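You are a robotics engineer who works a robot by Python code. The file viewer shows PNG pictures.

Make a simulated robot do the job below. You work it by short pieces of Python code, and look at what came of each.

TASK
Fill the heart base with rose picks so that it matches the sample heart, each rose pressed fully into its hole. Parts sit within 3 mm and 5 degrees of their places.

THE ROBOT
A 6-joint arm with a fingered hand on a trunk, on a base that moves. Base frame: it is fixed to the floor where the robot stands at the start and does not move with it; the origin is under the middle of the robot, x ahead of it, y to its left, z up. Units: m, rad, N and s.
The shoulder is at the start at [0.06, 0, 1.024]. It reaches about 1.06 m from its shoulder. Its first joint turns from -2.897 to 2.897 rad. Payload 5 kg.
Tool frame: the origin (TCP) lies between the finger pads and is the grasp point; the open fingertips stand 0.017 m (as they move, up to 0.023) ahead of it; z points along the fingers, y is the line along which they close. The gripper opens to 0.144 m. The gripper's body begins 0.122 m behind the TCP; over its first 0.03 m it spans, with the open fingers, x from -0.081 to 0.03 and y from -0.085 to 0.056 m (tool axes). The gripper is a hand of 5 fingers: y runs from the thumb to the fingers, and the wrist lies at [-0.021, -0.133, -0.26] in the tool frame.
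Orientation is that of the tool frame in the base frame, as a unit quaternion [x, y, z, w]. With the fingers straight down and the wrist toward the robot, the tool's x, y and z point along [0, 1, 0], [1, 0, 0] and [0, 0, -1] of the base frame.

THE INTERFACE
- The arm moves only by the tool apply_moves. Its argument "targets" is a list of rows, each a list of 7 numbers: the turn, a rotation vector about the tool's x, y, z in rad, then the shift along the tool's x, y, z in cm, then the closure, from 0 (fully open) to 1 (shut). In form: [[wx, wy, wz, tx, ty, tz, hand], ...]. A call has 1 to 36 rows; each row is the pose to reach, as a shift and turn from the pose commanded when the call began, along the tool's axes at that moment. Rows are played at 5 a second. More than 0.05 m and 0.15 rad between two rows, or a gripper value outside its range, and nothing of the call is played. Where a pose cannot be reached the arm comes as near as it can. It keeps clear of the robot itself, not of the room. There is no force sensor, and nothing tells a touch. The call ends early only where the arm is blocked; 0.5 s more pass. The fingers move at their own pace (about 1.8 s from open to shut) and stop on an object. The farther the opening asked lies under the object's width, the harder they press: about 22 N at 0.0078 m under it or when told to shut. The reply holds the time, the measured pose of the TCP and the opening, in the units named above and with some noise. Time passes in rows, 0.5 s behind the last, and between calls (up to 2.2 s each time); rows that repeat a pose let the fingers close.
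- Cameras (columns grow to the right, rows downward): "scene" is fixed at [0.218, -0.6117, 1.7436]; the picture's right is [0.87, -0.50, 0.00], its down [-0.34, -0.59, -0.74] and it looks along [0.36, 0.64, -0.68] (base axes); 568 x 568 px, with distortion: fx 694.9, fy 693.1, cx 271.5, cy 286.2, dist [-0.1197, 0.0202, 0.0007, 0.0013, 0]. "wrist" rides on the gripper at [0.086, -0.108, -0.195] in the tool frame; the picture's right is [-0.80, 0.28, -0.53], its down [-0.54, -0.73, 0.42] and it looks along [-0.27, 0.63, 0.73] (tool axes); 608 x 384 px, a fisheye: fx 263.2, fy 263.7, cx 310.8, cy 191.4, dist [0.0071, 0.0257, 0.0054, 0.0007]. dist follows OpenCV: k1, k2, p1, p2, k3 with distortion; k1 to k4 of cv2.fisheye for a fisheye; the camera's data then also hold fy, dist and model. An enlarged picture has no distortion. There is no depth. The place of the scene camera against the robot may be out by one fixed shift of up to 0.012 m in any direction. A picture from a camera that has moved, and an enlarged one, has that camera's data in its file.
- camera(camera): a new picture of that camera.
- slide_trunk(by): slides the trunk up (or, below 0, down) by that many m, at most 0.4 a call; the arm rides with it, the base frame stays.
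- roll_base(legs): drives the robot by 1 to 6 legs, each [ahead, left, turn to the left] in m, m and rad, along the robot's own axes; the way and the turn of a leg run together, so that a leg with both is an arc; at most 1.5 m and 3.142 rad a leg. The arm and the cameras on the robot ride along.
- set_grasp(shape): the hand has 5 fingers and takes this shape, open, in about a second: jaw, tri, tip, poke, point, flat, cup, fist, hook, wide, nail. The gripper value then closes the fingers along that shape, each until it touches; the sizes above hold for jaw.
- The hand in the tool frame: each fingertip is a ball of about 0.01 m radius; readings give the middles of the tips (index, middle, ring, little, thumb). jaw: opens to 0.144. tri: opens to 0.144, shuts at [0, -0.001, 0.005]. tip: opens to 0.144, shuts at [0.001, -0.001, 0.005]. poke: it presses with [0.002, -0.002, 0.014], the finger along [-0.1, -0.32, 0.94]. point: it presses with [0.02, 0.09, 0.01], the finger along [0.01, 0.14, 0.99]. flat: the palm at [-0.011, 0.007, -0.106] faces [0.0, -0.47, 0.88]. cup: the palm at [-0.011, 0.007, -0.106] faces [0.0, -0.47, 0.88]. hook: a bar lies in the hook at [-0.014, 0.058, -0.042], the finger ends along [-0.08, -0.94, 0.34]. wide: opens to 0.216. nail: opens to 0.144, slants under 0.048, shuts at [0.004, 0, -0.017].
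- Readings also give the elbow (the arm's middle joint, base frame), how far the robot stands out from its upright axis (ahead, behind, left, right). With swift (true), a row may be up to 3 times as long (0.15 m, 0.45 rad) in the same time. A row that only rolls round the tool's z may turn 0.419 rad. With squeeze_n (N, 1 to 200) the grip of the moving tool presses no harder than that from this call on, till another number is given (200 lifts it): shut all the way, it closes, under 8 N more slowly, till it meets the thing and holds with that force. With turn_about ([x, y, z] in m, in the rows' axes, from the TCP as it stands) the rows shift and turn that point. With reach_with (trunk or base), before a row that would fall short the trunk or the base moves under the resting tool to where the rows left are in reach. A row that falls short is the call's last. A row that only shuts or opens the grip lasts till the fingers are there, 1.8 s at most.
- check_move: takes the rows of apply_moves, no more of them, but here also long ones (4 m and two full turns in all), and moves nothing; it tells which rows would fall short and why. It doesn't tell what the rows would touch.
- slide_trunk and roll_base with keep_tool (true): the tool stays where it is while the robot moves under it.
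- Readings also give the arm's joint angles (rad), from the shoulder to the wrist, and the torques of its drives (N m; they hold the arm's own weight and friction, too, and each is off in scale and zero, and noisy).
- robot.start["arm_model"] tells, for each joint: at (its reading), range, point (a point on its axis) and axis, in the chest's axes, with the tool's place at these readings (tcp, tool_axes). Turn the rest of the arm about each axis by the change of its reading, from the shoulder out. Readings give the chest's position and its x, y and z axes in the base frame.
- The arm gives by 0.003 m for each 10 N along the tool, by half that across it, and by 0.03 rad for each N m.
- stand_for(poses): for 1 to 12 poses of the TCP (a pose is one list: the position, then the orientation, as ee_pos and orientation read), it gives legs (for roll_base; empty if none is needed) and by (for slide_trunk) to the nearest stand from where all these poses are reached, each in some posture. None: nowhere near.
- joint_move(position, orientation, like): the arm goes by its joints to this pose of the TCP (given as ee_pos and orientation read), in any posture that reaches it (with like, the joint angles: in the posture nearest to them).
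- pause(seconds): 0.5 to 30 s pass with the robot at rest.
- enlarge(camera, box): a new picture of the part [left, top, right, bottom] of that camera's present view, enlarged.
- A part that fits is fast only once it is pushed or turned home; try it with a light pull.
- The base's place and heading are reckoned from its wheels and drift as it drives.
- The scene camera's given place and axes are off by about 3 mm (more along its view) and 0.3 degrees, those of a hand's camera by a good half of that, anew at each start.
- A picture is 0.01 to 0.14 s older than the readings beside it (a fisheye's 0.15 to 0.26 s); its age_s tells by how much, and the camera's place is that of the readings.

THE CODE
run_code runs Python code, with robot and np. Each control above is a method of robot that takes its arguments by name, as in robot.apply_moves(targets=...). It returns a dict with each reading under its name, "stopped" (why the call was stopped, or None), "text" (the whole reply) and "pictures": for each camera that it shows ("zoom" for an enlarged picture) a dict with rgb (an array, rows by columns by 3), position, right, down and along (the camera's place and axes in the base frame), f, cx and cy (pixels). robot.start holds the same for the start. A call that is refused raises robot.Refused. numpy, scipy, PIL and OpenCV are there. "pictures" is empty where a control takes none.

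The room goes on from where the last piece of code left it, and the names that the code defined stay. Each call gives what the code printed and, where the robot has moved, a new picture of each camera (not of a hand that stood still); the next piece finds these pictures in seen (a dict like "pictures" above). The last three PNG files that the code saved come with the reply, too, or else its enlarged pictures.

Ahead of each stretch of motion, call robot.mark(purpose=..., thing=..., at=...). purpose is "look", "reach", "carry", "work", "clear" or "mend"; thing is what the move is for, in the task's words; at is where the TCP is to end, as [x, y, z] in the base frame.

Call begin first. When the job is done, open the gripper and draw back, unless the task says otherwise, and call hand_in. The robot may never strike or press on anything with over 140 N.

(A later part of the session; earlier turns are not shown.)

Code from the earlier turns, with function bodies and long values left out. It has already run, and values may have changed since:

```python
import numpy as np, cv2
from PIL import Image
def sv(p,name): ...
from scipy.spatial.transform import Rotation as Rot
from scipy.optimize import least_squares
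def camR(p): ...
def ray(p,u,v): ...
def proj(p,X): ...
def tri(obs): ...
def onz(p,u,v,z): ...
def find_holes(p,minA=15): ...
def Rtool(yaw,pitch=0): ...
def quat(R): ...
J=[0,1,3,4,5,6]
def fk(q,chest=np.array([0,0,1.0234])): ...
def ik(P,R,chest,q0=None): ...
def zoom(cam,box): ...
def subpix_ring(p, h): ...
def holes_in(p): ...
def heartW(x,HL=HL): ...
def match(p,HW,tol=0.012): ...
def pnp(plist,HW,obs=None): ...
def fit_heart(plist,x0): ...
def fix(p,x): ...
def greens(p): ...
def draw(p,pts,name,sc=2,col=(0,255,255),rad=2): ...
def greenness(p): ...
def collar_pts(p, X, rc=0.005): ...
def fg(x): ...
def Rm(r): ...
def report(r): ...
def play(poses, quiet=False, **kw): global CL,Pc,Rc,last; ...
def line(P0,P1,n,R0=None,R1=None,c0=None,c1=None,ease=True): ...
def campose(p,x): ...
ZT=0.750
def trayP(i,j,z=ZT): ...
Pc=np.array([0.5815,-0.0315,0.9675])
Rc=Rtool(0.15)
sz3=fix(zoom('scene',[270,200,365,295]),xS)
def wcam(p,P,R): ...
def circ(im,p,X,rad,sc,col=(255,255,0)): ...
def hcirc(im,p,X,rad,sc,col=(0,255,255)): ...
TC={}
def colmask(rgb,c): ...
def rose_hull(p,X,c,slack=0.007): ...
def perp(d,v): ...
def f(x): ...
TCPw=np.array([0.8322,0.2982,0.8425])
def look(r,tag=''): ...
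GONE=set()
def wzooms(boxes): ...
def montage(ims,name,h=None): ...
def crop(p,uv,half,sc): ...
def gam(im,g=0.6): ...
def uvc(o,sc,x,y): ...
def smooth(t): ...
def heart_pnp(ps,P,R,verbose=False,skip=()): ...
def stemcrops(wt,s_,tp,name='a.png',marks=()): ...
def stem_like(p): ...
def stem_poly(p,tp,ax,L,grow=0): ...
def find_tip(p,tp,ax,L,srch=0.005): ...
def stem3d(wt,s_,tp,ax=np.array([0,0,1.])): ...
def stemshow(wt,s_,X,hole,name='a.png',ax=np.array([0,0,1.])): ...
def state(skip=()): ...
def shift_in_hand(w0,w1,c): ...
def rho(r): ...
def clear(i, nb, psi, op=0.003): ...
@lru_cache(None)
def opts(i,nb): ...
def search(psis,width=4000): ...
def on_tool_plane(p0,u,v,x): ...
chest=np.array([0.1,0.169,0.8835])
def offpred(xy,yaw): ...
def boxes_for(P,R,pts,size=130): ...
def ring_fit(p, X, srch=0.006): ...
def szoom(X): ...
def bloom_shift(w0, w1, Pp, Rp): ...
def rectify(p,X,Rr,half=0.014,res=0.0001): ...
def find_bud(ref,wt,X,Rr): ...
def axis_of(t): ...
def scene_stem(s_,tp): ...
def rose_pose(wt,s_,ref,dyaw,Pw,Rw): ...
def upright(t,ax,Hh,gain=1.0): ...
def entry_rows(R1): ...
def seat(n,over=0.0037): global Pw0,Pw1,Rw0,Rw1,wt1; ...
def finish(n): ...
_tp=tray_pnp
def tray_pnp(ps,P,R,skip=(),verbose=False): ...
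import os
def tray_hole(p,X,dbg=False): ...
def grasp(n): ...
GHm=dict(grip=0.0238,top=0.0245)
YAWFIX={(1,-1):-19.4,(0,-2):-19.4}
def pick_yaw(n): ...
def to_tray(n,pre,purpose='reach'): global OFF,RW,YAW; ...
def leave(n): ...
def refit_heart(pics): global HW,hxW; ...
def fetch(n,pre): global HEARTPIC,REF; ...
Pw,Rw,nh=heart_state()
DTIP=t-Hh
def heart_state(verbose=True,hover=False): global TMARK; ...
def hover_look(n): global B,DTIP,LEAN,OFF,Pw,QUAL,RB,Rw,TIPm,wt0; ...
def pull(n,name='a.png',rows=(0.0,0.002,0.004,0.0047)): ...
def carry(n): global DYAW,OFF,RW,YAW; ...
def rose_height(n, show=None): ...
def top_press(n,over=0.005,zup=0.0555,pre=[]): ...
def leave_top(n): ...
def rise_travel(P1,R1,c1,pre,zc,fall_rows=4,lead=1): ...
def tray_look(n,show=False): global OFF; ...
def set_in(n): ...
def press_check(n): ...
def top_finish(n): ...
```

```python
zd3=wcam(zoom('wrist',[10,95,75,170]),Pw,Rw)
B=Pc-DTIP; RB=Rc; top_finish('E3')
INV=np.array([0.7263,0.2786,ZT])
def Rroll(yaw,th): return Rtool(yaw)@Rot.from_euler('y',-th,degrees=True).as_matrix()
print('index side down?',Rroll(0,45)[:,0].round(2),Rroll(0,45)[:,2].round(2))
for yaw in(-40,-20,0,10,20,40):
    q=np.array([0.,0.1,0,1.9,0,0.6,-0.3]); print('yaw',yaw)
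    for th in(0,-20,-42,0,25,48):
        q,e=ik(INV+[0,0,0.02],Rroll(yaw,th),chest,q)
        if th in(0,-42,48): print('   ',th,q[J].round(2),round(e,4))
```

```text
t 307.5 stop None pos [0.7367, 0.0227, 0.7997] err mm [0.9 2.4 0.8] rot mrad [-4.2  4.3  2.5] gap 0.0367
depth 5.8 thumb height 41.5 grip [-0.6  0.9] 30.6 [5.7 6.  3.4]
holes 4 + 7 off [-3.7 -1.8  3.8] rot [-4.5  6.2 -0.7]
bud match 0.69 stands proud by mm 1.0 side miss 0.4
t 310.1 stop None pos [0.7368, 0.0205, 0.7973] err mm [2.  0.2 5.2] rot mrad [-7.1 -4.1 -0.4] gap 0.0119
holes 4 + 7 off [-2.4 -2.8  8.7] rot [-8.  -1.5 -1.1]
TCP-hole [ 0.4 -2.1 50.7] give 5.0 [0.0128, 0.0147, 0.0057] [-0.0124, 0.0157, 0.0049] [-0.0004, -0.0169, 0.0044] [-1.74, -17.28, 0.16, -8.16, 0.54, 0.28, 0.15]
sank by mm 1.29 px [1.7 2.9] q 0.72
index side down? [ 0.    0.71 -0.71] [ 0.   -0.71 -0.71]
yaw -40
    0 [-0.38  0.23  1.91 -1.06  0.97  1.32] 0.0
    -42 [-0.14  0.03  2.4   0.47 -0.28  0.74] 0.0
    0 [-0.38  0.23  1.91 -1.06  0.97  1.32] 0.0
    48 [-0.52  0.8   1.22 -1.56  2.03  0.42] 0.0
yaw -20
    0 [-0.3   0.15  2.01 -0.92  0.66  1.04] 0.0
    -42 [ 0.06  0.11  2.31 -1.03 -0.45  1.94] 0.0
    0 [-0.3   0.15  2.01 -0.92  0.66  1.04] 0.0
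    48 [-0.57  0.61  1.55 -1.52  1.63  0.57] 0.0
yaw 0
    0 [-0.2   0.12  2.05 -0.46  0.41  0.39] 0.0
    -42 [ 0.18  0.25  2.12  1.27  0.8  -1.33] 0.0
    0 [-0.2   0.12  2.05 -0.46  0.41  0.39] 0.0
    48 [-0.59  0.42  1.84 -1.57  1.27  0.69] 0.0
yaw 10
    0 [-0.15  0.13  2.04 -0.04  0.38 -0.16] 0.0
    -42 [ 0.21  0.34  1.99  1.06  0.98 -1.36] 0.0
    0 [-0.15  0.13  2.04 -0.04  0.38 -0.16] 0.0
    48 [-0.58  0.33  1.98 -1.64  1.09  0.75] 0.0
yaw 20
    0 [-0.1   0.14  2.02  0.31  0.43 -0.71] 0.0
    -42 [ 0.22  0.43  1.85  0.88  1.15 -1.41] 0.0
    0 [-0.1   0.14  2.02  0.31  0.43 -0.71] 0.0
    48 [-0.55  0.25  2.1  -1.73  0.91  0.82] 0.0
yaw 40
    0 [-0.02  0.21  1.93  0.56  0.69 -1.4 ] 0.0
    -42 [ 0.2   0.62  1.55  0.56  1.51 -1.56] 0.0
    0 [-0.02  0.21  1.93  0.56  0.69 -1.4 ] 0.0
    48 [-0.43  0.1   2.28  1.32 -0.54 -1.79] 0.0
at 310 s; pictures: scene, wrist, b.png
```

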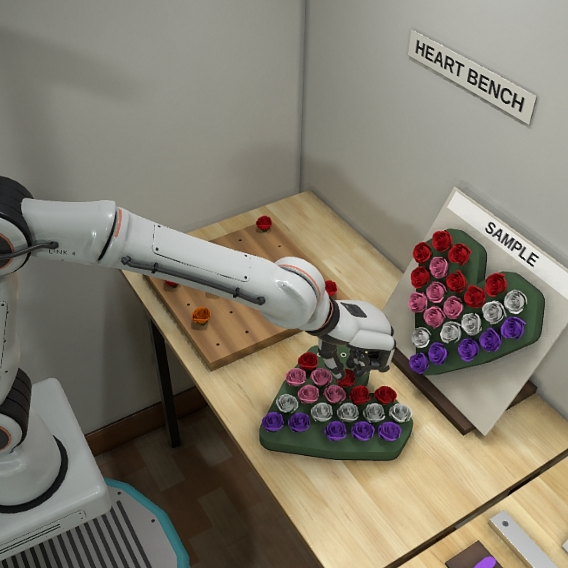

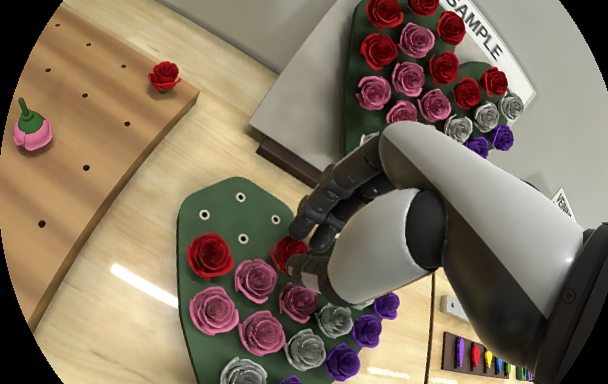

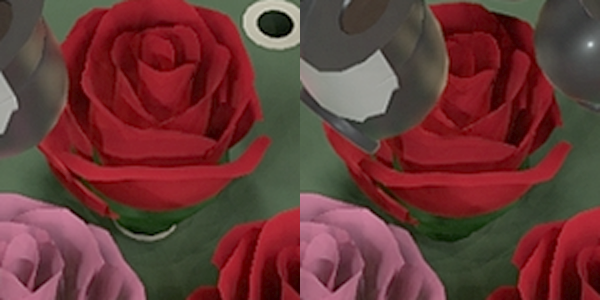

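```python
def s_on_tool(p,u,v,x,P,R):
    o=R.T@(p['position']-P); d=R.T@ray(p,u,v); return (o+d*(x-o[0])/d[0])*1000
for x in(-0.062,-0.07): print('little PIP disc',s_on_tool(sz3,418,238,x,TCPw,Rtool(-2.4)).round(1),'DIP disc',s_on_tool(sz3,328,232,x+0.003,TCPw,Rtool(-2.4)).round(1))
print('little tip seen',s_on_tool(sz3,303,165,-0.0514,TCPw,Rtool(-2.4)).round(1))
for yaw in(10,18):
    q=np.array([0.,0.1,0,1.9,0,0.6,-0.3]); print(yaw)
    for th in(0,15,30,48,30,15,0,-15,-30,-42):
        q,e=ik(INV+[0,0,0.04],Rroll(yaw,th),chest,q); print('   ',th,q[J].round(2),round(e,4),'elbow',fk(q,chest)[2][3].round(2),'wrist',fk(q,chest)[2][5].round(2))
for nm,p in(('zd3',zd3),): 
    im=draw(p,[INV+[0,0,0.0577],INV+[0,0,0.0363]],None,1); Image.fromarray(im).resize((350,350)).save('a.png')
```

```text
little PIP disc [-62.   25.7 -52.2] DIP disc [-59.   -7.5 -64.8]
little PIP disc [-70.   20.2 -59.9] DIP disc [-67.  -12.7 -72.4]
little tip seen [-51.4 -13.6 -89. ]
10
    0 [-0.15  0.1   2.02 -0.07  0.43 -0.17] 0.0 elbow [0.23 0.18 1.23] wrist [0.6  0.23 1.05]
    15 [-0.3   0.11  2.02 -0.81  0.54  0.42] 0.0 elbow [0.23 0.19 1.23] wrist [0.59 0.3  1.05]
    30 [-0.44  0.17  2.   -1.27  0.78  0.65] 0.0 elbow [0.25 0.21 1.23] wrist [0.58 0.37 1.03]
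    48 [-0.58  0.3   1.96 -1.61  1.1   0.69] 0.0 elbow [0.28 0.25 1.21] wrist [0.56 0.43 0.98]
    30 [-0.44  0.17  2.   -1.27  0.78  0.65] 0.0 elbow [0.25 0.21 1.23] wrist [0.58 0.37 1.03]
    15 [-0.3   0.11  2.02 -0.81  0.54  0.42] 0.0 elbow [0.23 0.19 1.23] wrist [0.59 0.3  1.05]
    0 [-0.15  0.1   2.02 -0.07  0.43 -0.17] 0.0 elbow [0.23 0.18 1.23] wrist [0.6  0.23 1.05]
    -15 [ 0.    0.14  2.02  0.6   0.55 -0.81] 0.0 elbow [0.25 0.17 1.23] wrist [0.61 0.17 1.04]
    -30 [ 0.13  0.22  2.    0.91  0.79 -1.15] 0.0 elbow [0.27 0.15 1.22] wrist [0.62 0.11 1.  ]
    -42 [ 0.21  0.31  1.98  1.02  0.99 -1.31] 0.0 elbow [0.3  0.14 1.21] wrist [0.63 0.07 0.97]
18
    0 [-0.11  0.11  2.01  0.2   0.47 -0.58] 0.0 elbow [0.24 0.18 1.23] wrist [0.61 0.22 1.05]
    15 [-0.26  0.09  2.04 -0.6   0.44  0.14] 0.0 elbow [0.23 0.19 1.23] wrist [0.59 0.28 1.05]
    30 [-0.41  0.13  2.06 -1.24  0.63  0.6 ] 0.0 elbow [0.24 0.2  1.23] wrist [0.57 0.34 1.03]
    48 [-0.56  0.23  2.06 -1.67  0.95  0.73] 0.0 elbow [0.26 0.23 1.22] wrist [0.54 0.41 0.98]
    30 [-0.41  0.13  2.06 -1.24  0.63  0.6 ] 0.0 elbow [0.24 0.2  1.23] wrist [0.57 0.34 1.03]
    15 [-0.26  0.09  2.04 -0.6   0.44  0.14] 0.0 elbow [0.23 0.19 1.23] wrist [0.59 0.28 1.05]
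    0 [-0.11  0.11  2.01  0.2   0.47 -0.58] 0.0 elbow [0.24 0.18 1.23] wrist [0.61 0.22 1.05]
    -15 [ 0.03  0.18  1.96  0.64  0.68 -1.03] 0.0 elbow [0.26 0.17 1.23] wrist [0.63 0.15 1.04]
    -30 [ 0.15  0.28  1.91  0.81  0.93 -1.25] 0.0 elbow [0.29 0.15 1.21] wrist [0.65 0.1  1.  ]
    -42 [ 0.22  0.38  1.87  0.88  1.14 -1.36] 0.0 elbow [0.32 0.13 1.2 ] wrist [0.66 0.06 0.97]
at 310 s; pictures: a.png
```

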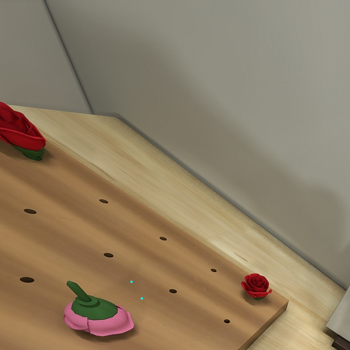

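```python
k=608/350
a=onz(zd3,68.5*k,283.5*k,ZT+0.0577); b=onz(zd3,87*k,301.5*k,ZT+0.0363); print(a.round(4),b.round(4))
for ij in[(0,-1),(1,-1),(0,0),(1,0),(1,-2),(2,-1)]:
    h=tray_hole(zd3,trayP(*ij)); print(ij,None if h is None else ((onz(zd3,*h,ZT)-trayP(*ij))*1000).round(1))
INV=np.r_[(a[:2]+b[:2])/2,ZT]
pre=leave_top('E3'); YAW=12.0; off1=offpred(INV[:2],YAW); P1=INV+[0,0,0.10]-off1
robot.mark(purpose='mend',thing='dropped pink rose pick on the tray',at=(INV+[0,0,0.021]-off1).tolist())
P0=pre[-1][0]; path=list(pre); w=Rot.from_matrix(Rc.T@Rroll(YAW,15)).as_rotvec()
for k in range(1,11):
    s=smooth(k/10); p=P0+(P1-P0)*s; p[2]=P0[2]+(P1[2]-P0[2])*np.sin(min(k/4,1)*np.pi/2); path.append((p,Rc@Rot.from_rotvec(w*s).as_matrix(),0.85-0.035*k))
r=play(path); OFF=off1
r=robot.set_grasp(shape='tip'); CL=0.0; last=r; report(r); print(r['fingertips'])
sd=szoom(INV+[0,0,0.03]); sv(sd,'a.png')
```

```text
[0.6991 0.2939 0.8077] [0.6999 0.2948 0.7863]
(0, -1) None
(1, -1) [ 0.1 -0.1  0. ]
(0, 0) [0.4 0.1 0. ]
(1, 0) [ 0.  -0.4  0. ]
(1, -2) [0.1 0.1 0. ]
(2, -1) [-0.4 -0.5  0. ]
t 312.9 stop None pos [0.7031, 0.2986, 0.8464] err mm [ 0.6  4.  -0.6] rot mrad [-9.2  0.8 -1.1] gap 0.07
t 313.8 stop None pos [0.7032, 0.2981, 0.8464] err mm [ 0.7  3.5 -0.6] rot mrad [-6.4  1.  -1. ] gap 0.1358
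[[0.0005, 0.0795, 0.0049], [-0.012, -0.0048, -0.0638], [-0.0354, -0.0094, -0.0793], [-0.0521, -0.0121, -0.0881], [0.0004, -0.0823, 0.0036]]
at 314 s; pictures: scene, wrist, a.png
```

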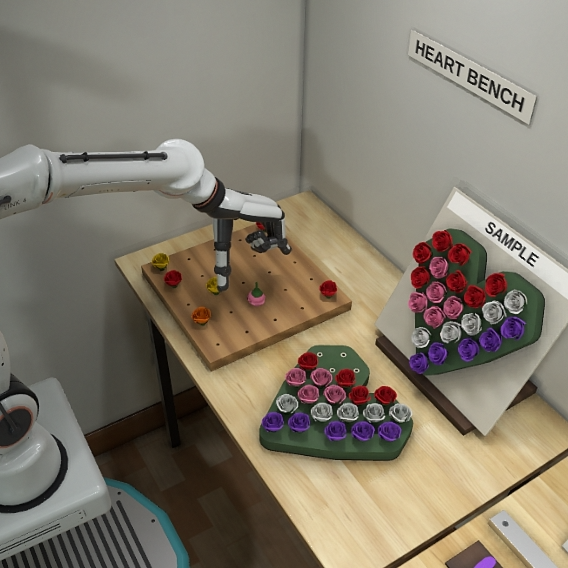

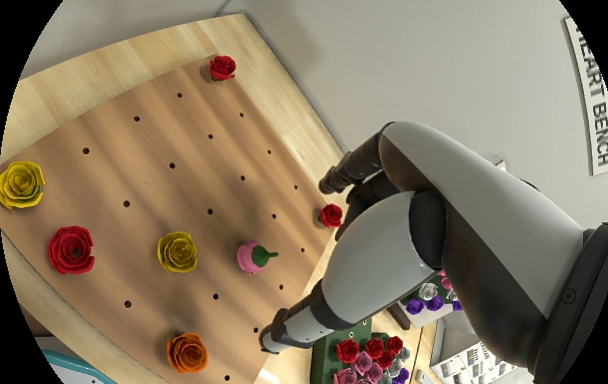

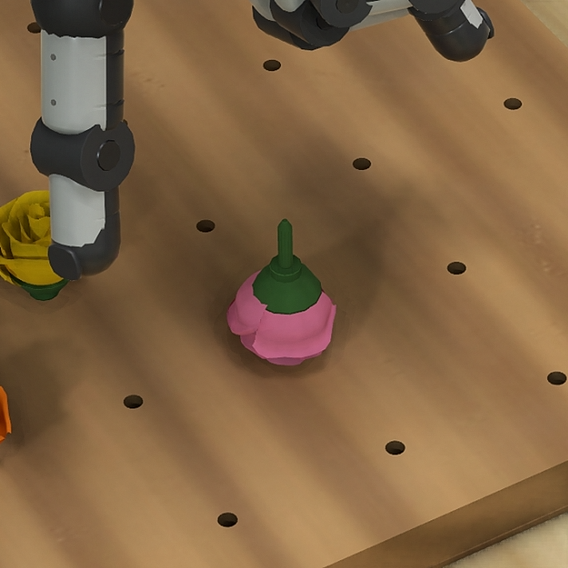

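```python
GONE.add((1,1))
def tray_state(verbose=True):
    ps=wzooms(boxes_for(Pc+OFF,Rc,[trayP(*ij) for ij in GONE],140))
    P_,R_=_tp(ps,Pc+OFF,Rc,skip=[k for k in TC if k not in GONE],verbose=verbose)
    print('off',((P_-Pc)*1000).round(1),'rot',(Rot.from_matrix(R_@Rc.T).as_rotvec()*1000).round(1)); return P_,R_
Pw,Rw=tray_state(); OFF=Pw-Pc
w=wcam(zoom('wrist',[220,220,290,290]),Pw,Rw)
ax=np.array([0,0,-1.]); X,e,qs,qw=stem3d(w,sd,INV+[0,0,0.0577],ax); print('stem tip',X.round(4),e,qs,qw)
print('scene only',onz(sd,285,221,ZT+0.0577).round(4),onz(sd,285.5,265,ZT+0.0363).round(4))
INV=np.r_[X[:2],ZT]; YAW=18.0; R1=Rroll(YAW,46); PINCH=np.array([0.0005,-0.001,0.005])
P1=INV+[0,0,0.042]-R1@PINCH-OFF
path=line(Pc,P1,9,R1=R1,c0=0.0,c1=0.64); path=[(p,R_,min(0.64,0.11*(k+1))) for k,(p,R_,c) in enumerate(path)]+[(P1,R1,0.64)]
r=play(path); print(r['fingertips'],r['joint angles'])
Pw,Rw=tray_state(); OFF=Pw-Pc; s_=szoom(INV+[0,0,0.03]); w=wcam(zoom('wrist',[235,185,365,315]),Pw,Rw)
def tipsdraw(p,P_,R_,pts=()):
    im=draw(p,list(pts) or [P_],None,1,rad=1)
    for k in(0,4): circ(im,p,P_+R_@np.array(last['fingertips'][k]),0.01,1)
    return im
montage([tipsdraw(s_,Pw,Rw,[INV+[0,0,.0577]]),tipsdraw(w,Pw,Rw,[INV+[0,0,.0577]])],'a.png',h=568)
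```

```text
tray marks 17 of them holes 17 med res mm 0.04
off [-2.5  0.   3.2] rot [-3.9 -0.4 -0.4]
stem tip [0.7001 0.2943 0.8077] 0.00011472109082719086 0.9136583 0.96547586
scene only [0.7004 0.2944 0.8077] [0.7009 0.2957 0.7863]
t 316.4 stop None pos [0.7047, 0.2997, 0.7945] err mm [2.1 2.  1.8] rot mrad [-10.1   2.4   0.4] gap 0.0528
[[0.0006, 0.0357, 0.0053], [-0.0119, -0.0047, -0.0669], [-0.0354, -0.0094, -0.0793], [-0.0521, -0.0121, -0.0881], [-0.0006, -0.0368, 0.0048]] [-0.609, 0.192, 0.0, 2.08, -1.613, 0.986, 0.717]
tray marks 13 of them holes 13 med res mm 0.05
off [-2.4  0.   4.5] rot [-1.9  4.3  0.3]
at 316 s; pictures: scene, wrist, a.png
```

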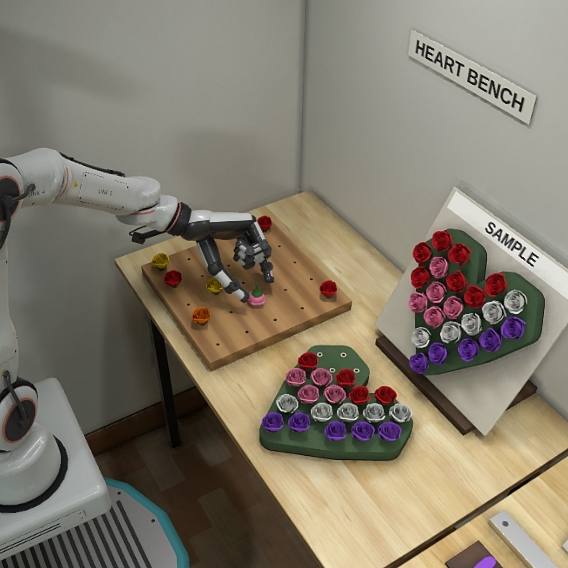

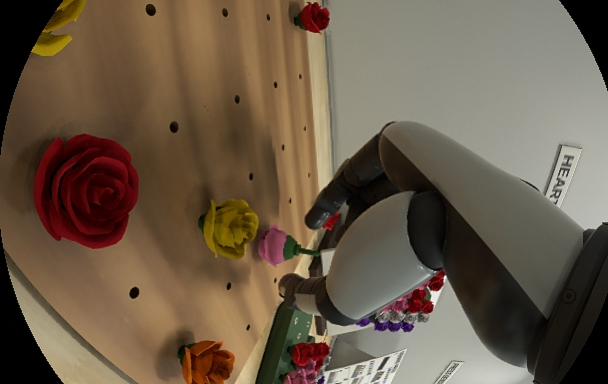

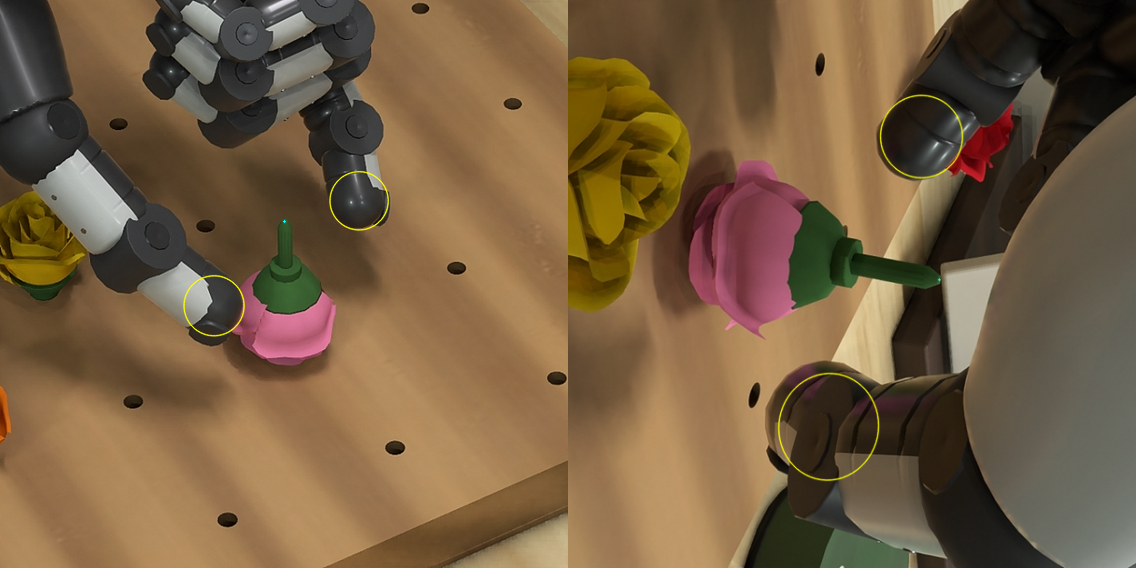

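```python
PINCH=np.array([0.0,-0.0005,0.005]); G=INV+[0,0,0.0150]-Rc@PINCH-OFF; dz=Pc[2]-G[2]
r=play([(G+[0,0,dz*f_],Rc,c) for f_,c in((.8,.65),(.45,.66),(.15,.67),(0.02,.67),(0,.67))]+[(G,Rc,1.0)],squeeze_n=8); print(r['fingertips'][0],r['fingertips'][4])
Pw,Rw=tray_state(); OFF=Pw-Pc; s_=szoom(INV+[0,0,0.03]); w=wcam(zoom('wrist',[265,205,345,285]),Pw,Rw)
X,e,qs,qw=stem3d(w,s_,INV+[0,0,0.0577],np.array([0,0,-1.])); print('stem tip',((X-INV)*1000).round(1),qs,qw,'tips',[((Pw+Rw@np.array(r['fingertips'][k])-INV)*1000).round(1) for k in(0,4)])
montage([tipsdraw(s_,Pw,Rw,[X])[130:430,130:430],tipsdraw(w,Pw,Rw,[X])],'a.png',h=500)
```

```text
t 319.0 stop None pos [0.7032, 0.3023, 0.764] err mm [ 1.4  4.4 -0. ] rot mrad [-10.1   2.4   0.4] gap 0.0339
[0.0017, 0.0291, 0.0058] [-0.0003, -0.0264, 0.0042]
tray marks 12 of them holes 12 med res mm 0.06
off [-3.   0.8  4.9] rot [-7.6  4.5  1.2]
stem tip [ 1.2 -0.1 58.3] 0.9158287 0.0 tips [array([27.3, 10.5, 13.5]), array([-25.3,  -6.9,  16.4])]
at 319 s; pictures: scene, wrist, a.png
```

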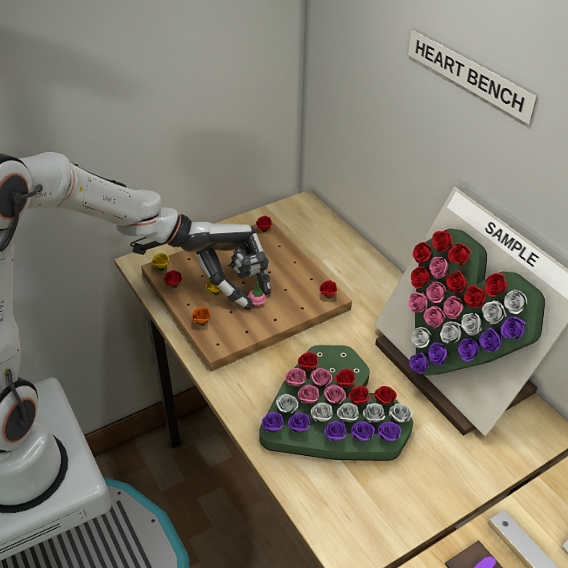

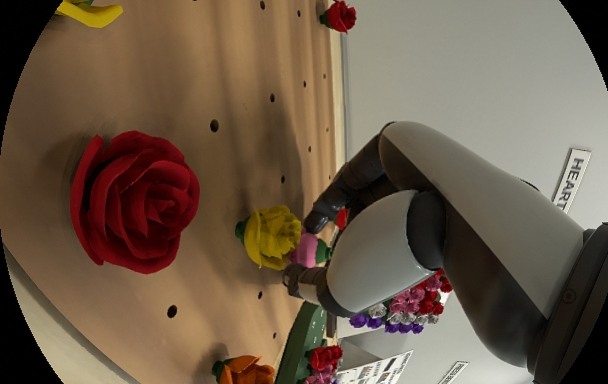

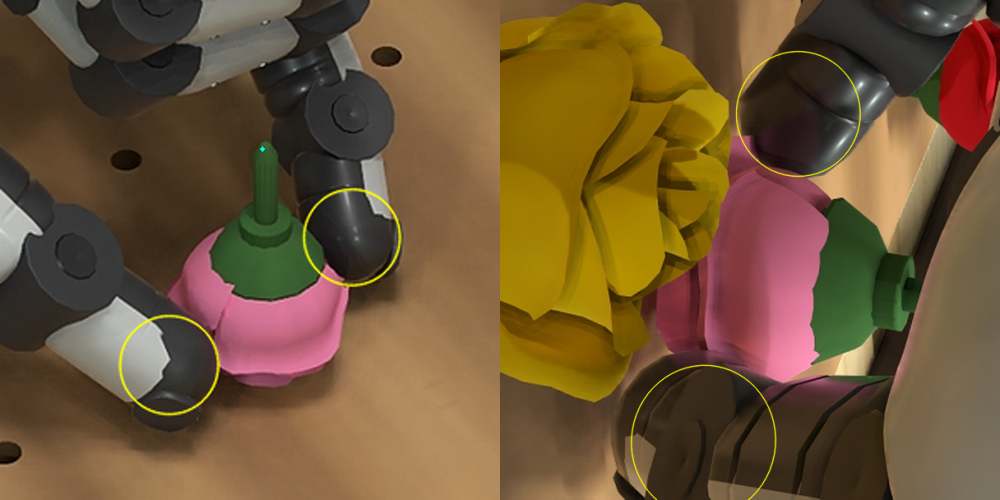

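```python
F=np.array(r['fingertips']); PINCH=(F[0]+F[4])/2; AX1=Rw.T@np.array([0,0,-1.]); print(PINCH,AX1)
LAY=np.array([0.700,0.257,ZT]); p0=Pc+Rc@PINCH; p1=LAY+[0,0,0.026]-OFF
robot.mark(purpose='mend',thing='lay the dropped pink rose pick on its side',at=(LAY+[0,0,0.0217]-OFF).tolist())
path=[(Pc+[0,0,0.004],Rc,1.0),(Pc+[0,0,0.012],Rc,1.0)]; N=19
for k in range(1,N+1):
    s=smooth(k/N); R_=Rroll(YAW,46-88*s); p=p0+(p1-p0)*s; p[2]=p0[2]+0.012+0.020*np.sin(min(k/4,1)*np.pi/2)+(p1[2]-p0[2]-0.032)*smooth((k-N+5)/5); path.append((p-R_@PINCH,R_,1.0))
path.append(path[-1]); r=play(path); print(r['fingertips'][0],r['fingertips'][4])
Pw,Rw=tray_state(); OFF=Pw-Pc; s_=szoom(LAY+[0,0,0.03]); w=wcam(zoom('wrist',[255,200,345,290]),Pw,Rw); c=Pw+Rw@PINCH; print('pinch',((c-LAY)*1000).round(1),'axis',(Rw@AX1).round(3))
pts=[c+Rw@AX1*d for d in(0.015,-0.0215,-0.0425)]
montage([tipsdraw(s_,Pw,Rw,pts),tipsdraw(w,Pw,Rw,pts)],'a.png',h=500)
```

```text
[0.0007  0.00135 0.005  ] [0.7233572  0.00664678 0.69044202]
t 324.4 stop None pos [0.7026, 0.2558, 0.7741] err mm [-0.3  3.7 -0.2] rot mrad [-3.   2.6 -1.2] gap 0.0335
[0.0002, 0.0299, 0.0063] [-0.0003, -0.0264, 0.0042]
tray marks 16 of them holes 16 med res mm 0.05
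off [-4.2  0.1  2.2] rot [ 0.  -6.4 -8.4]
pinch [-1.1 -0.7 23.3] axis [-0.294  0.955 -0.031]
at 324 s; pictures: scene, wrist, a.png
```

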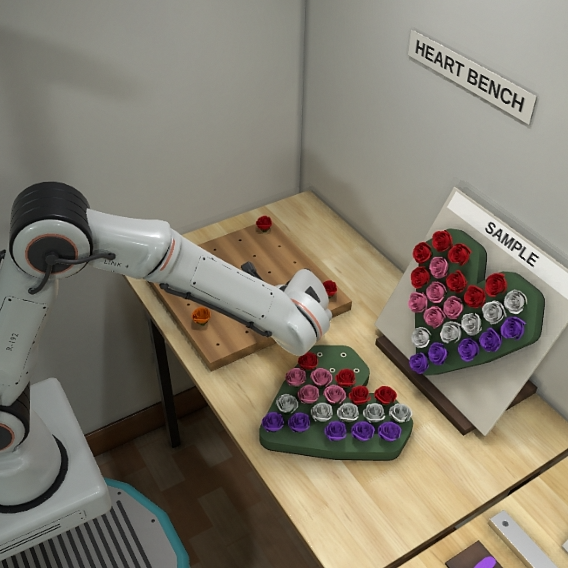

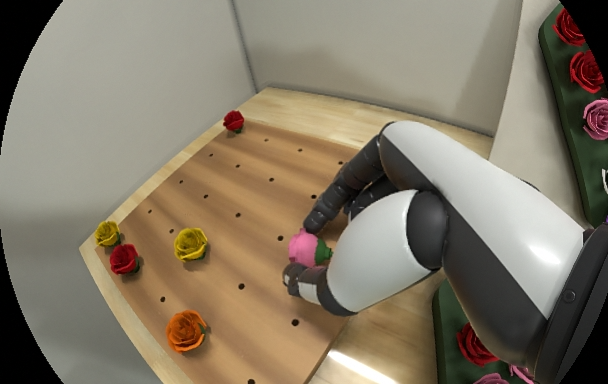

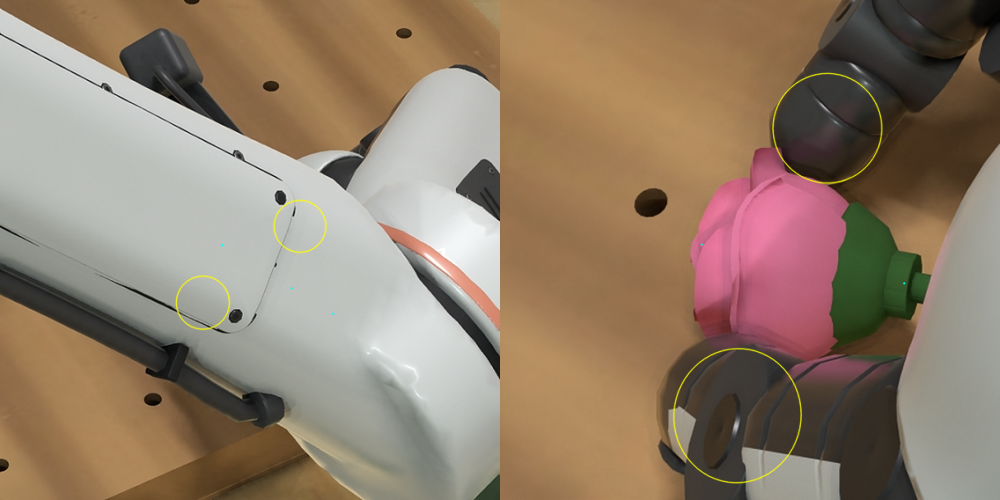

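```python
G=Pc+[0,0,-0.0056]
r=play([(Pc+[0,0,-0.003],Rc,1.0),(G+[0,0,0.0005],Rc,1.0),(G,Rc,1.0),(G,Rc,0.735),(G,Rc,0.71)]); print(r['fingertips'][0],r['fingertips'][4])
Pw,Rw=tray_state(); OFF=Pw-Pc; w=wcam(zoom('wrist',[255,200,345,290]),Pw,Rw); c=Pw+Rw@PINCH; print('pinch',((c-LAY)*1000).round(1))
pts=[c+Rw@AX1*d for d in(0.015,-0.0215,-0.0425)]
montage([tipsdraw(w,Pw,Rw,pts)],'a.png',h=500)
```

```text
t 326.2 stop None pos [0.7024, 0.257, 0.7701] err mm [-0.5  4.9  1.4] rot mrad [-3.   2.6 -1.2] gap 0.0421
[0.0006, 0.0311, 0.0046] [-0.0004, -0.0319, 0.0041]
tray marks 15 of them holes 15 med res mm 0.04
off [-4.5  1.2  2.8] rot [-0.1 -5.7 -7.6]
pinch [-1.5  0.4 18.3]
at 326 s; pictures: scene, wrist, a.png
```

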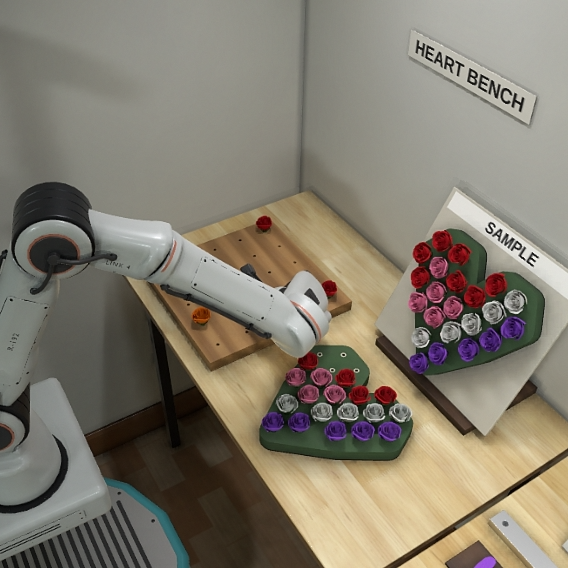

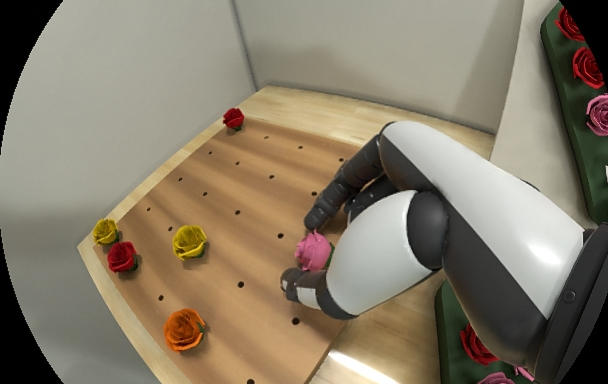

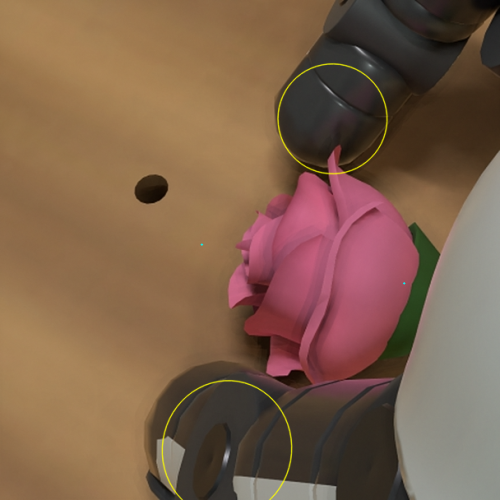

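```python
PINCH=np.array([0.0003,0.0,0.005]); HEAD=LAY+[0.0015,-0.008,0.019]; p0=Pc+Rc@PINCH; off1=np.array([-0.0027,0.0004,0.0045]); p1=HEAD+[0,0,0.024]-off1
robot.mark(purpose='mend',thing='dropped pink rose pick lying on the tray',at=(HEAD-off1).tolist())
path=[(Pc+[0,0,0.005],Rc,0.69),(Pc+[0,0,0.016],Rc,0.66)]; N=18
for k in range(1,N+1):
    s=smooth(k/N); R_=Rroll(YAW,-42+90*s); p=p0+(p1-p0)*s; p[2]=p0[2]+0.016+0.016*np.sin(min(k/3,1)*np.pi/2)+(p1[2]-p0[2]-0.032)*smooth((k-N+5)/5); path.append((p-R_@PINCH,R_,0.64))
path.append(path[-1]); r=play(path); OFF=off1
Pw,Rw=tray_state(); OFF=Pw-Pc; s_=szoom(HEAD); w=wcam(zoom('wrist',[240,205,330,295]),Pw,Rw)
a,oa=crop(s_,proj(s_,HEAD)[0]+[15,10],110,3); print(oa)
montage([gam(a,.8),gam(w['rgb'],.8)],'a.png',h=660)
```

```text
t 331.0 stop None pos [0.7025, 0.2559, 0.7916] err mm [-0.6  4.  -0.5] rot mrad [-5.8  1.  -2.7] gap 0.0517
tray marks 14 of them holes 14 med res mm 0.04
off [-4.6 -0.4  4.4] rot [-6.   1.1 -1.5]
(188, 181)
at 331 s; pictures: scene, wrist, a.png
```

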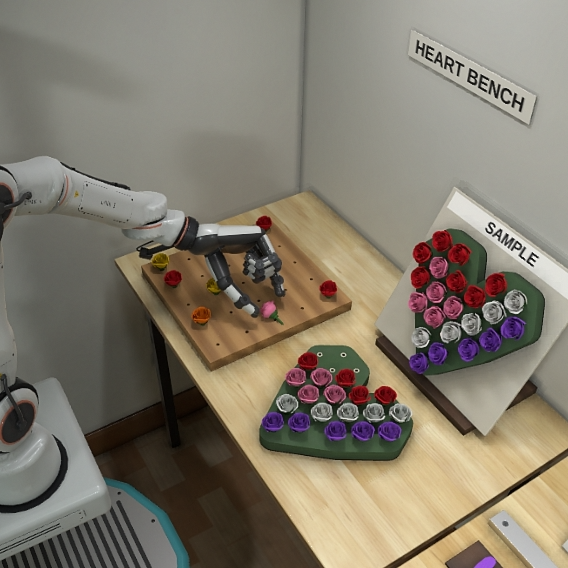

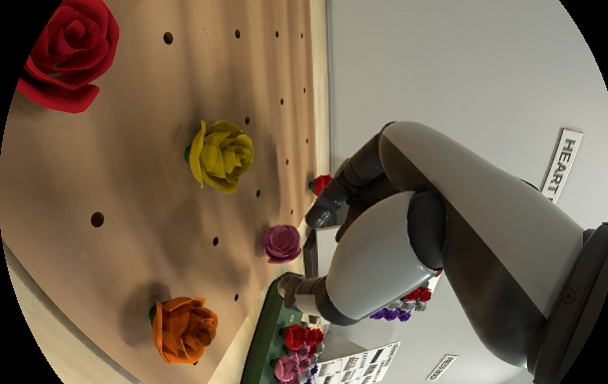

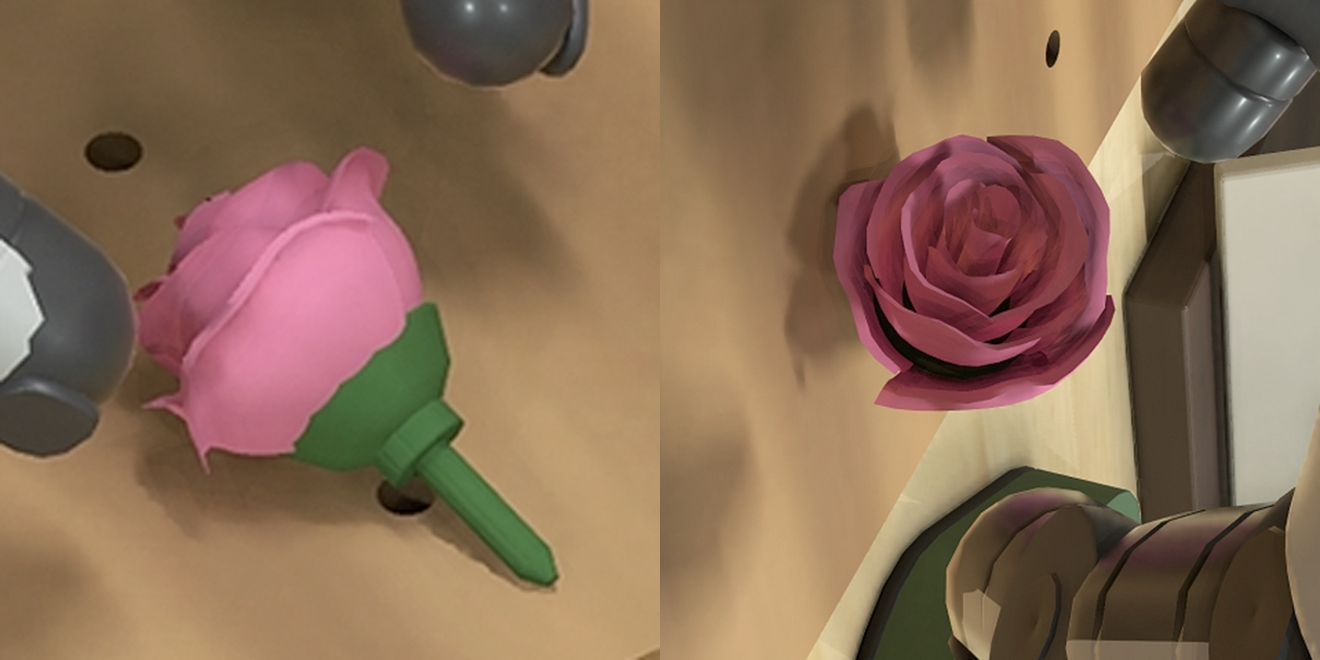

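```python
r_tip=ray(s_,*uvc(oa,3,552,581)); r_col=ray(s_,*uvc(oa,3,429,452)); r_bud=ray(w,(987-660)*608/660,215*608/660)
def axe(x): return np.array([np.cos(x[4])*np.cos(x[3]),np.cos(x[4])*np.sin(x[3]),np.sin(x[4])])
def f(x):
    t=x[:3]; a=axe(x)
    return np.r_[perp(r_tip,t-s_['position']),perp(r_col,t+a*0.0205-s_['position']),perp(r_bud,t+a*0.056-w['position'])*0.5,(t[2]-ZT-0.001)]*1000
s=least_squares(f,[0.715,0.21,ZT,np.radians(108),0.45],x_scale=[1e-3]*3+[.02]*2); t2=s.x[:3]; a2=axe(s.x); print(t2.round(4),np.degrees(s.x[3:]).round(1),s.fun.round(2))
HC2=t2+a2*0.0435; print('head',HC2.round(4))
im=draw(s_,[t2,t2+a2*.0205,HC2,t2+a2*.057],None,3)[oa[1]*3:oa[1]*3+660,oa[0]*3:oa[0]*3+660]
montage([im,draw(w,[HC2,t2+a2*.056],None,1)],'a.png',h=350)
```

```text
[0.714  0.2117 0.751 ] [107.6  22.7] [ 0.09 -0.16 -0.09 -0.11  0.15  0.08  0.03  0.03  0.01  0.01]
head [0.7019 0.25   0.7678]
at 331 s; pictures: a.png
```

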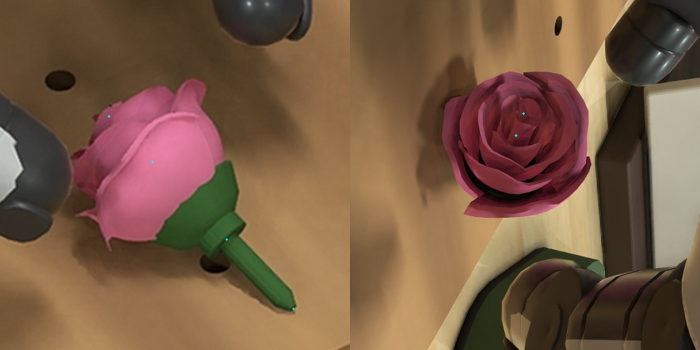

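```python
G=t2+a2*0.043-Rc@PINCH-OFF; dz=Pc[2]-G[2]
r=play([(np.r_[Pc[:2]*.4+G[:2]*.6,G[2]+dz*.8],Rc,.65)]+[(G+[0,0,dz*f_],Rc,c) for f_,c in((.45,.66),(.15,.67),(0.02,.67),(0,.67))]+[(G,Rc,1.0)],squeeze_n=8); print(r['fingertips'][0],r['fingertips'][4])
Pw,Rw=tray_state(); OFF=Pw-Pc; s_=szoom(HEAD); w=wcam(zoom('wrist',[265,205,345,285]),Pw,Rw); wG=w
X,q=find_tip(s_,t2,a2,0.015); print('tip moved px',X-proj(s_,t2)[0],q,'tips',[((Pw+Rw@np.array(r['fingertips'][k])-HC2)*1000).round(1) for k in(0,4)])
montage([tipsdraw(s_,Pw,Rw,[t2,t2+a2*.0205,HC2])[150:450,150:450],tipsdraw(w,Pw,Rw,[t2+a2*.056])],'a.png',h=450)
```

```text
t 333.7 stop None pos [0.706, 0.2554, 0.7681] err mm [0.4 2.1 1.3] rot mrad [-5.8  1.  -2.7] gap 0.0351
[-0.0005, 0.0292, 0.0045] [0.0004, -0.0255, 0.004]
tray marks 13 of them holes 13 med res mm 0.05
off [-3.5 -0.9  5. ] rot [-4.8  1.7 -1.5]
tip moved px [ 0.73973083 -2.73672136] 0.8988127 tips [array([29.1,  7.9,  1.3]), array([-23.3,  -8. ,   1.2])]
at 334 s; pictures: scene, wrist, a.png
```

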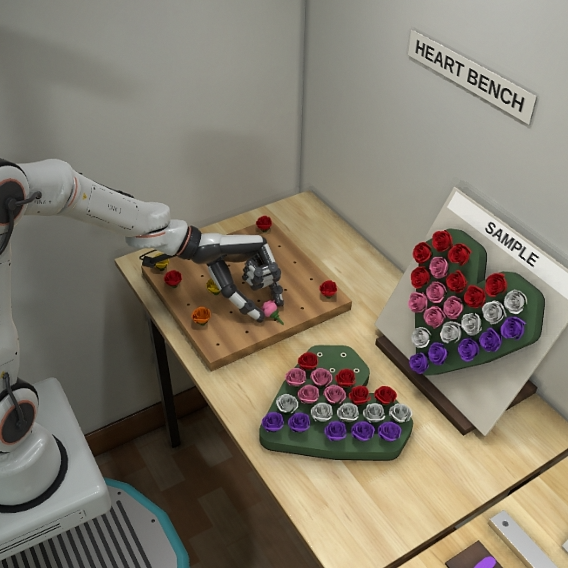

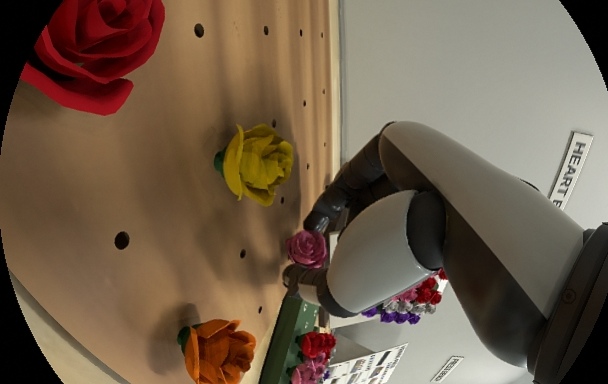

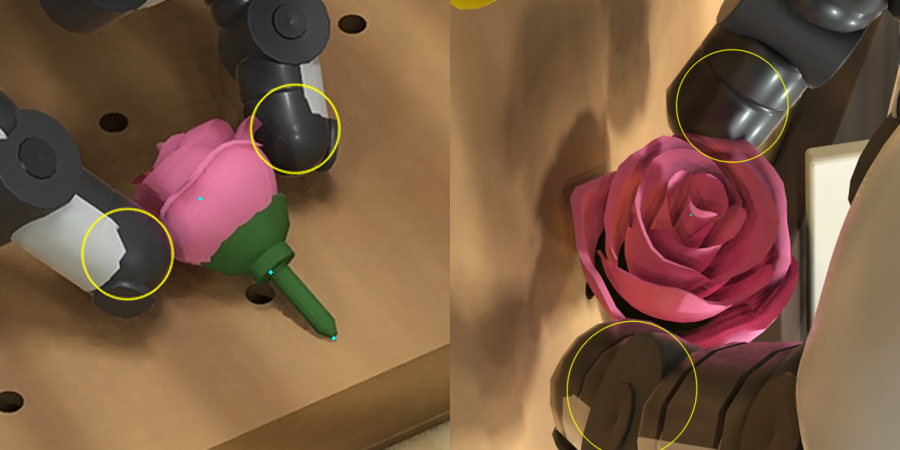

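```python
r_tip=ray(s_,*X); r_col=ray(s_,150+275/1.5,150+268/1.5); r_bud=ray(w,(702-450)*608/450,205*608/450)
s=least_squares(f,np.r_[t2,np.radians(107),0.4],x_scale=[1e-3]*3+[.02]*2); t2=s.x[:3]; a2=axe(s.x); print(t2.round(4),np.degrees(s.x[3:]).round(1),s.fun.round(2))
TIP2=Rw.T@(t2-Pw); AX2=Rw.T@a2; print('in tool',(TIP2*1000).round(1),AX2.round(3))
R1=Rroll(6,-19.5); v=R1@AX2; wv=np.cross(v,[0,0,1.]); R1=Rot.from_rotvec(wv/np.linalg.norm(wv)*np.arccos(v[2])).as_matrix()@R1; print('extra turn deg',np.degrees(np.arccos(v[2])).round(1))
HT=trayP(0,-1); off1=np.array([-0.004,0.0003,0.0032]); P1=HT+[0,0,0.012]-R1@TIP2-off1
robot.mark(purpose='mend',thing='stand the dropped pink rose pick in a tray hole',at=(P1-[0,0,0.026]).tolist())
P0=Pc.copy(); R0=Rc; wv=Rot.from_matrix(R0.T@R1).as_rotvec(); path=[(P0+[0,0,0.005],R0,1.0),(P0+[0,0,0.015],R0,1.0)]; N=16
for k in range(1,N+1):
    s=smooth(k/N); p=P0+(P1-P0)*s; p[2]=P0[2]+0.015+(P1[2]+0.008-P0[2]-0.015)*np.sin(min(k/7,1)*np.pi/2)-0.008*smooth((k-N+4)/4); path.append((p,R0@Rot.from_rotvec(wv*s).as_matrix(),1.0))
print('least tip height',min((p+off1+R_@TIP2)[2]-ZT for p,R_,_ in path[2:]))
path.append(path[-1]); r=play(path); OFF=off1; print(r['fingertips'][0],r['fingertips'][4])
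Pw,Rw=tray_state(); OFF=Pw-Pc; s_=szoom(HT+[0,0,0.02]); wt=wcam(zoom('wrist',[265,205,345,285]),Pw,Rw); tp=Pw+Rw@TIP2
print('tip if unslipped',((tp-HT)*1000).round(1),(Rw@AX2).round(3))
montage([stemshow(wt,s_,tp,HT,None,Rw@AX2),draw(wt,[tp+Rw@AX2*.056,HT],None,1)],'a.png',h=400)
```

```text
[0.7149 0.2123 0.751 ] [106.2  23.9] [ 0.06 -0.27 -0.19 -0.05  0.26  0.2  -0.02  0.   -0.06  0.02]
in tool [-12.5  -0.1  45.2] [ 0.307  0.026 -0.951]
extra turn deg 2.2
least tip height 0.01200000000000001
t 338.0 stop None pos [0.7083, 0.2978, 0.8057] err mm [-0.4  2.5  0. ] rot mrad [-3.4  1.3 -1.6] gap 0.0356
[-0.0005, 0.0284, 0.0054] [0.0004, -0.0255, 0.004]
tray marks 13 of them holes 13 med res mm 0.04
off [-3.8 -1.1  2.7] rot [ 0.1 -5.9 -3.9]
tip if unslipped [ 0.5 -1.4 11.5] [-0.006 -0.     1.   ]
at 338 s; pictures: scene, wrist, a.png
```

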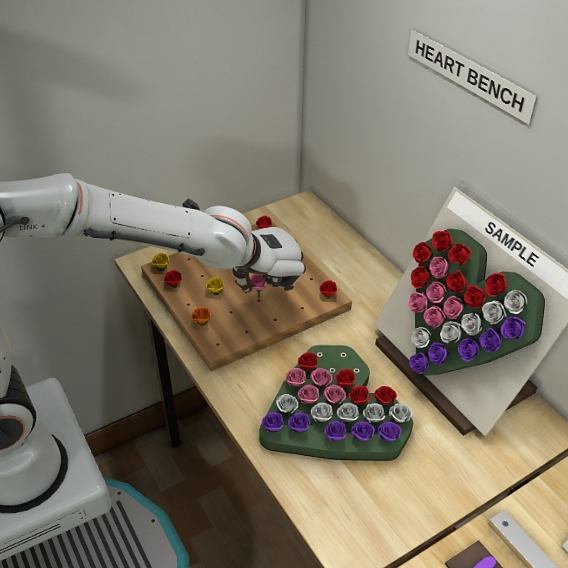

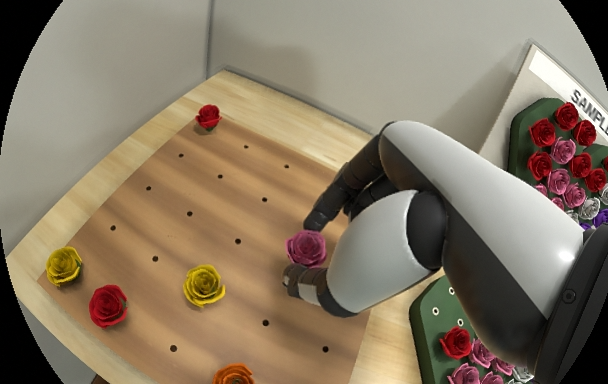

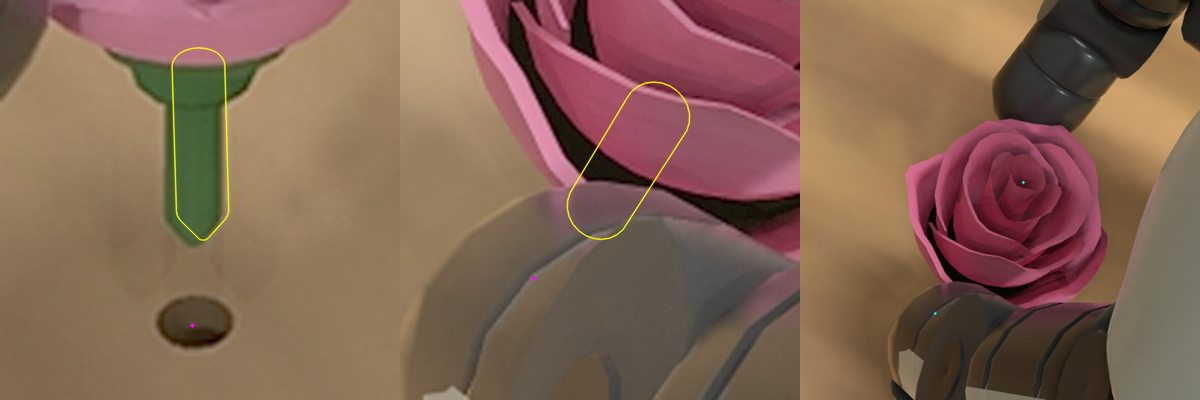

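```python
B=Pc-np.array([-0.0003,-0.0012,0.0113]); Rr=Rc
r=play([(B+[0,0,z],Rr,1.0) for z in(0.008,0.003,-0.002,-0.009,-0.015,-0.018,-0.018)]+[(B+[0,0,-0.018],Rr,0.70)])
Pw,Rw=tray_state(); s_=szoom(HT+[0,0,0.02]); wt=wcam(zoom('wrist',[265,205,345,285]),Pw,Rw)
montage([draw(s_,[HT,HT+[0,0,.0365]],None,1,rad=1)[140:440,140:440],draw(wt,[HT+[0,0,.0355]],None,1)],'a.png',h=400)
```

```text
t 340.9 stop None pos [0.7082, 0.2992, 0.775] err mm [-0.8  2.7 -1.4] rot mrad [-3.4  1.3 -1.6] gap 0.0417
tray marks 13 of them holes 13 med res mm 0.04
off [-3.8 -1.1  2.1] rot [-0.6 -5.6 -3.3]
at 341 s; pictures: scene, wrist, a.png
```

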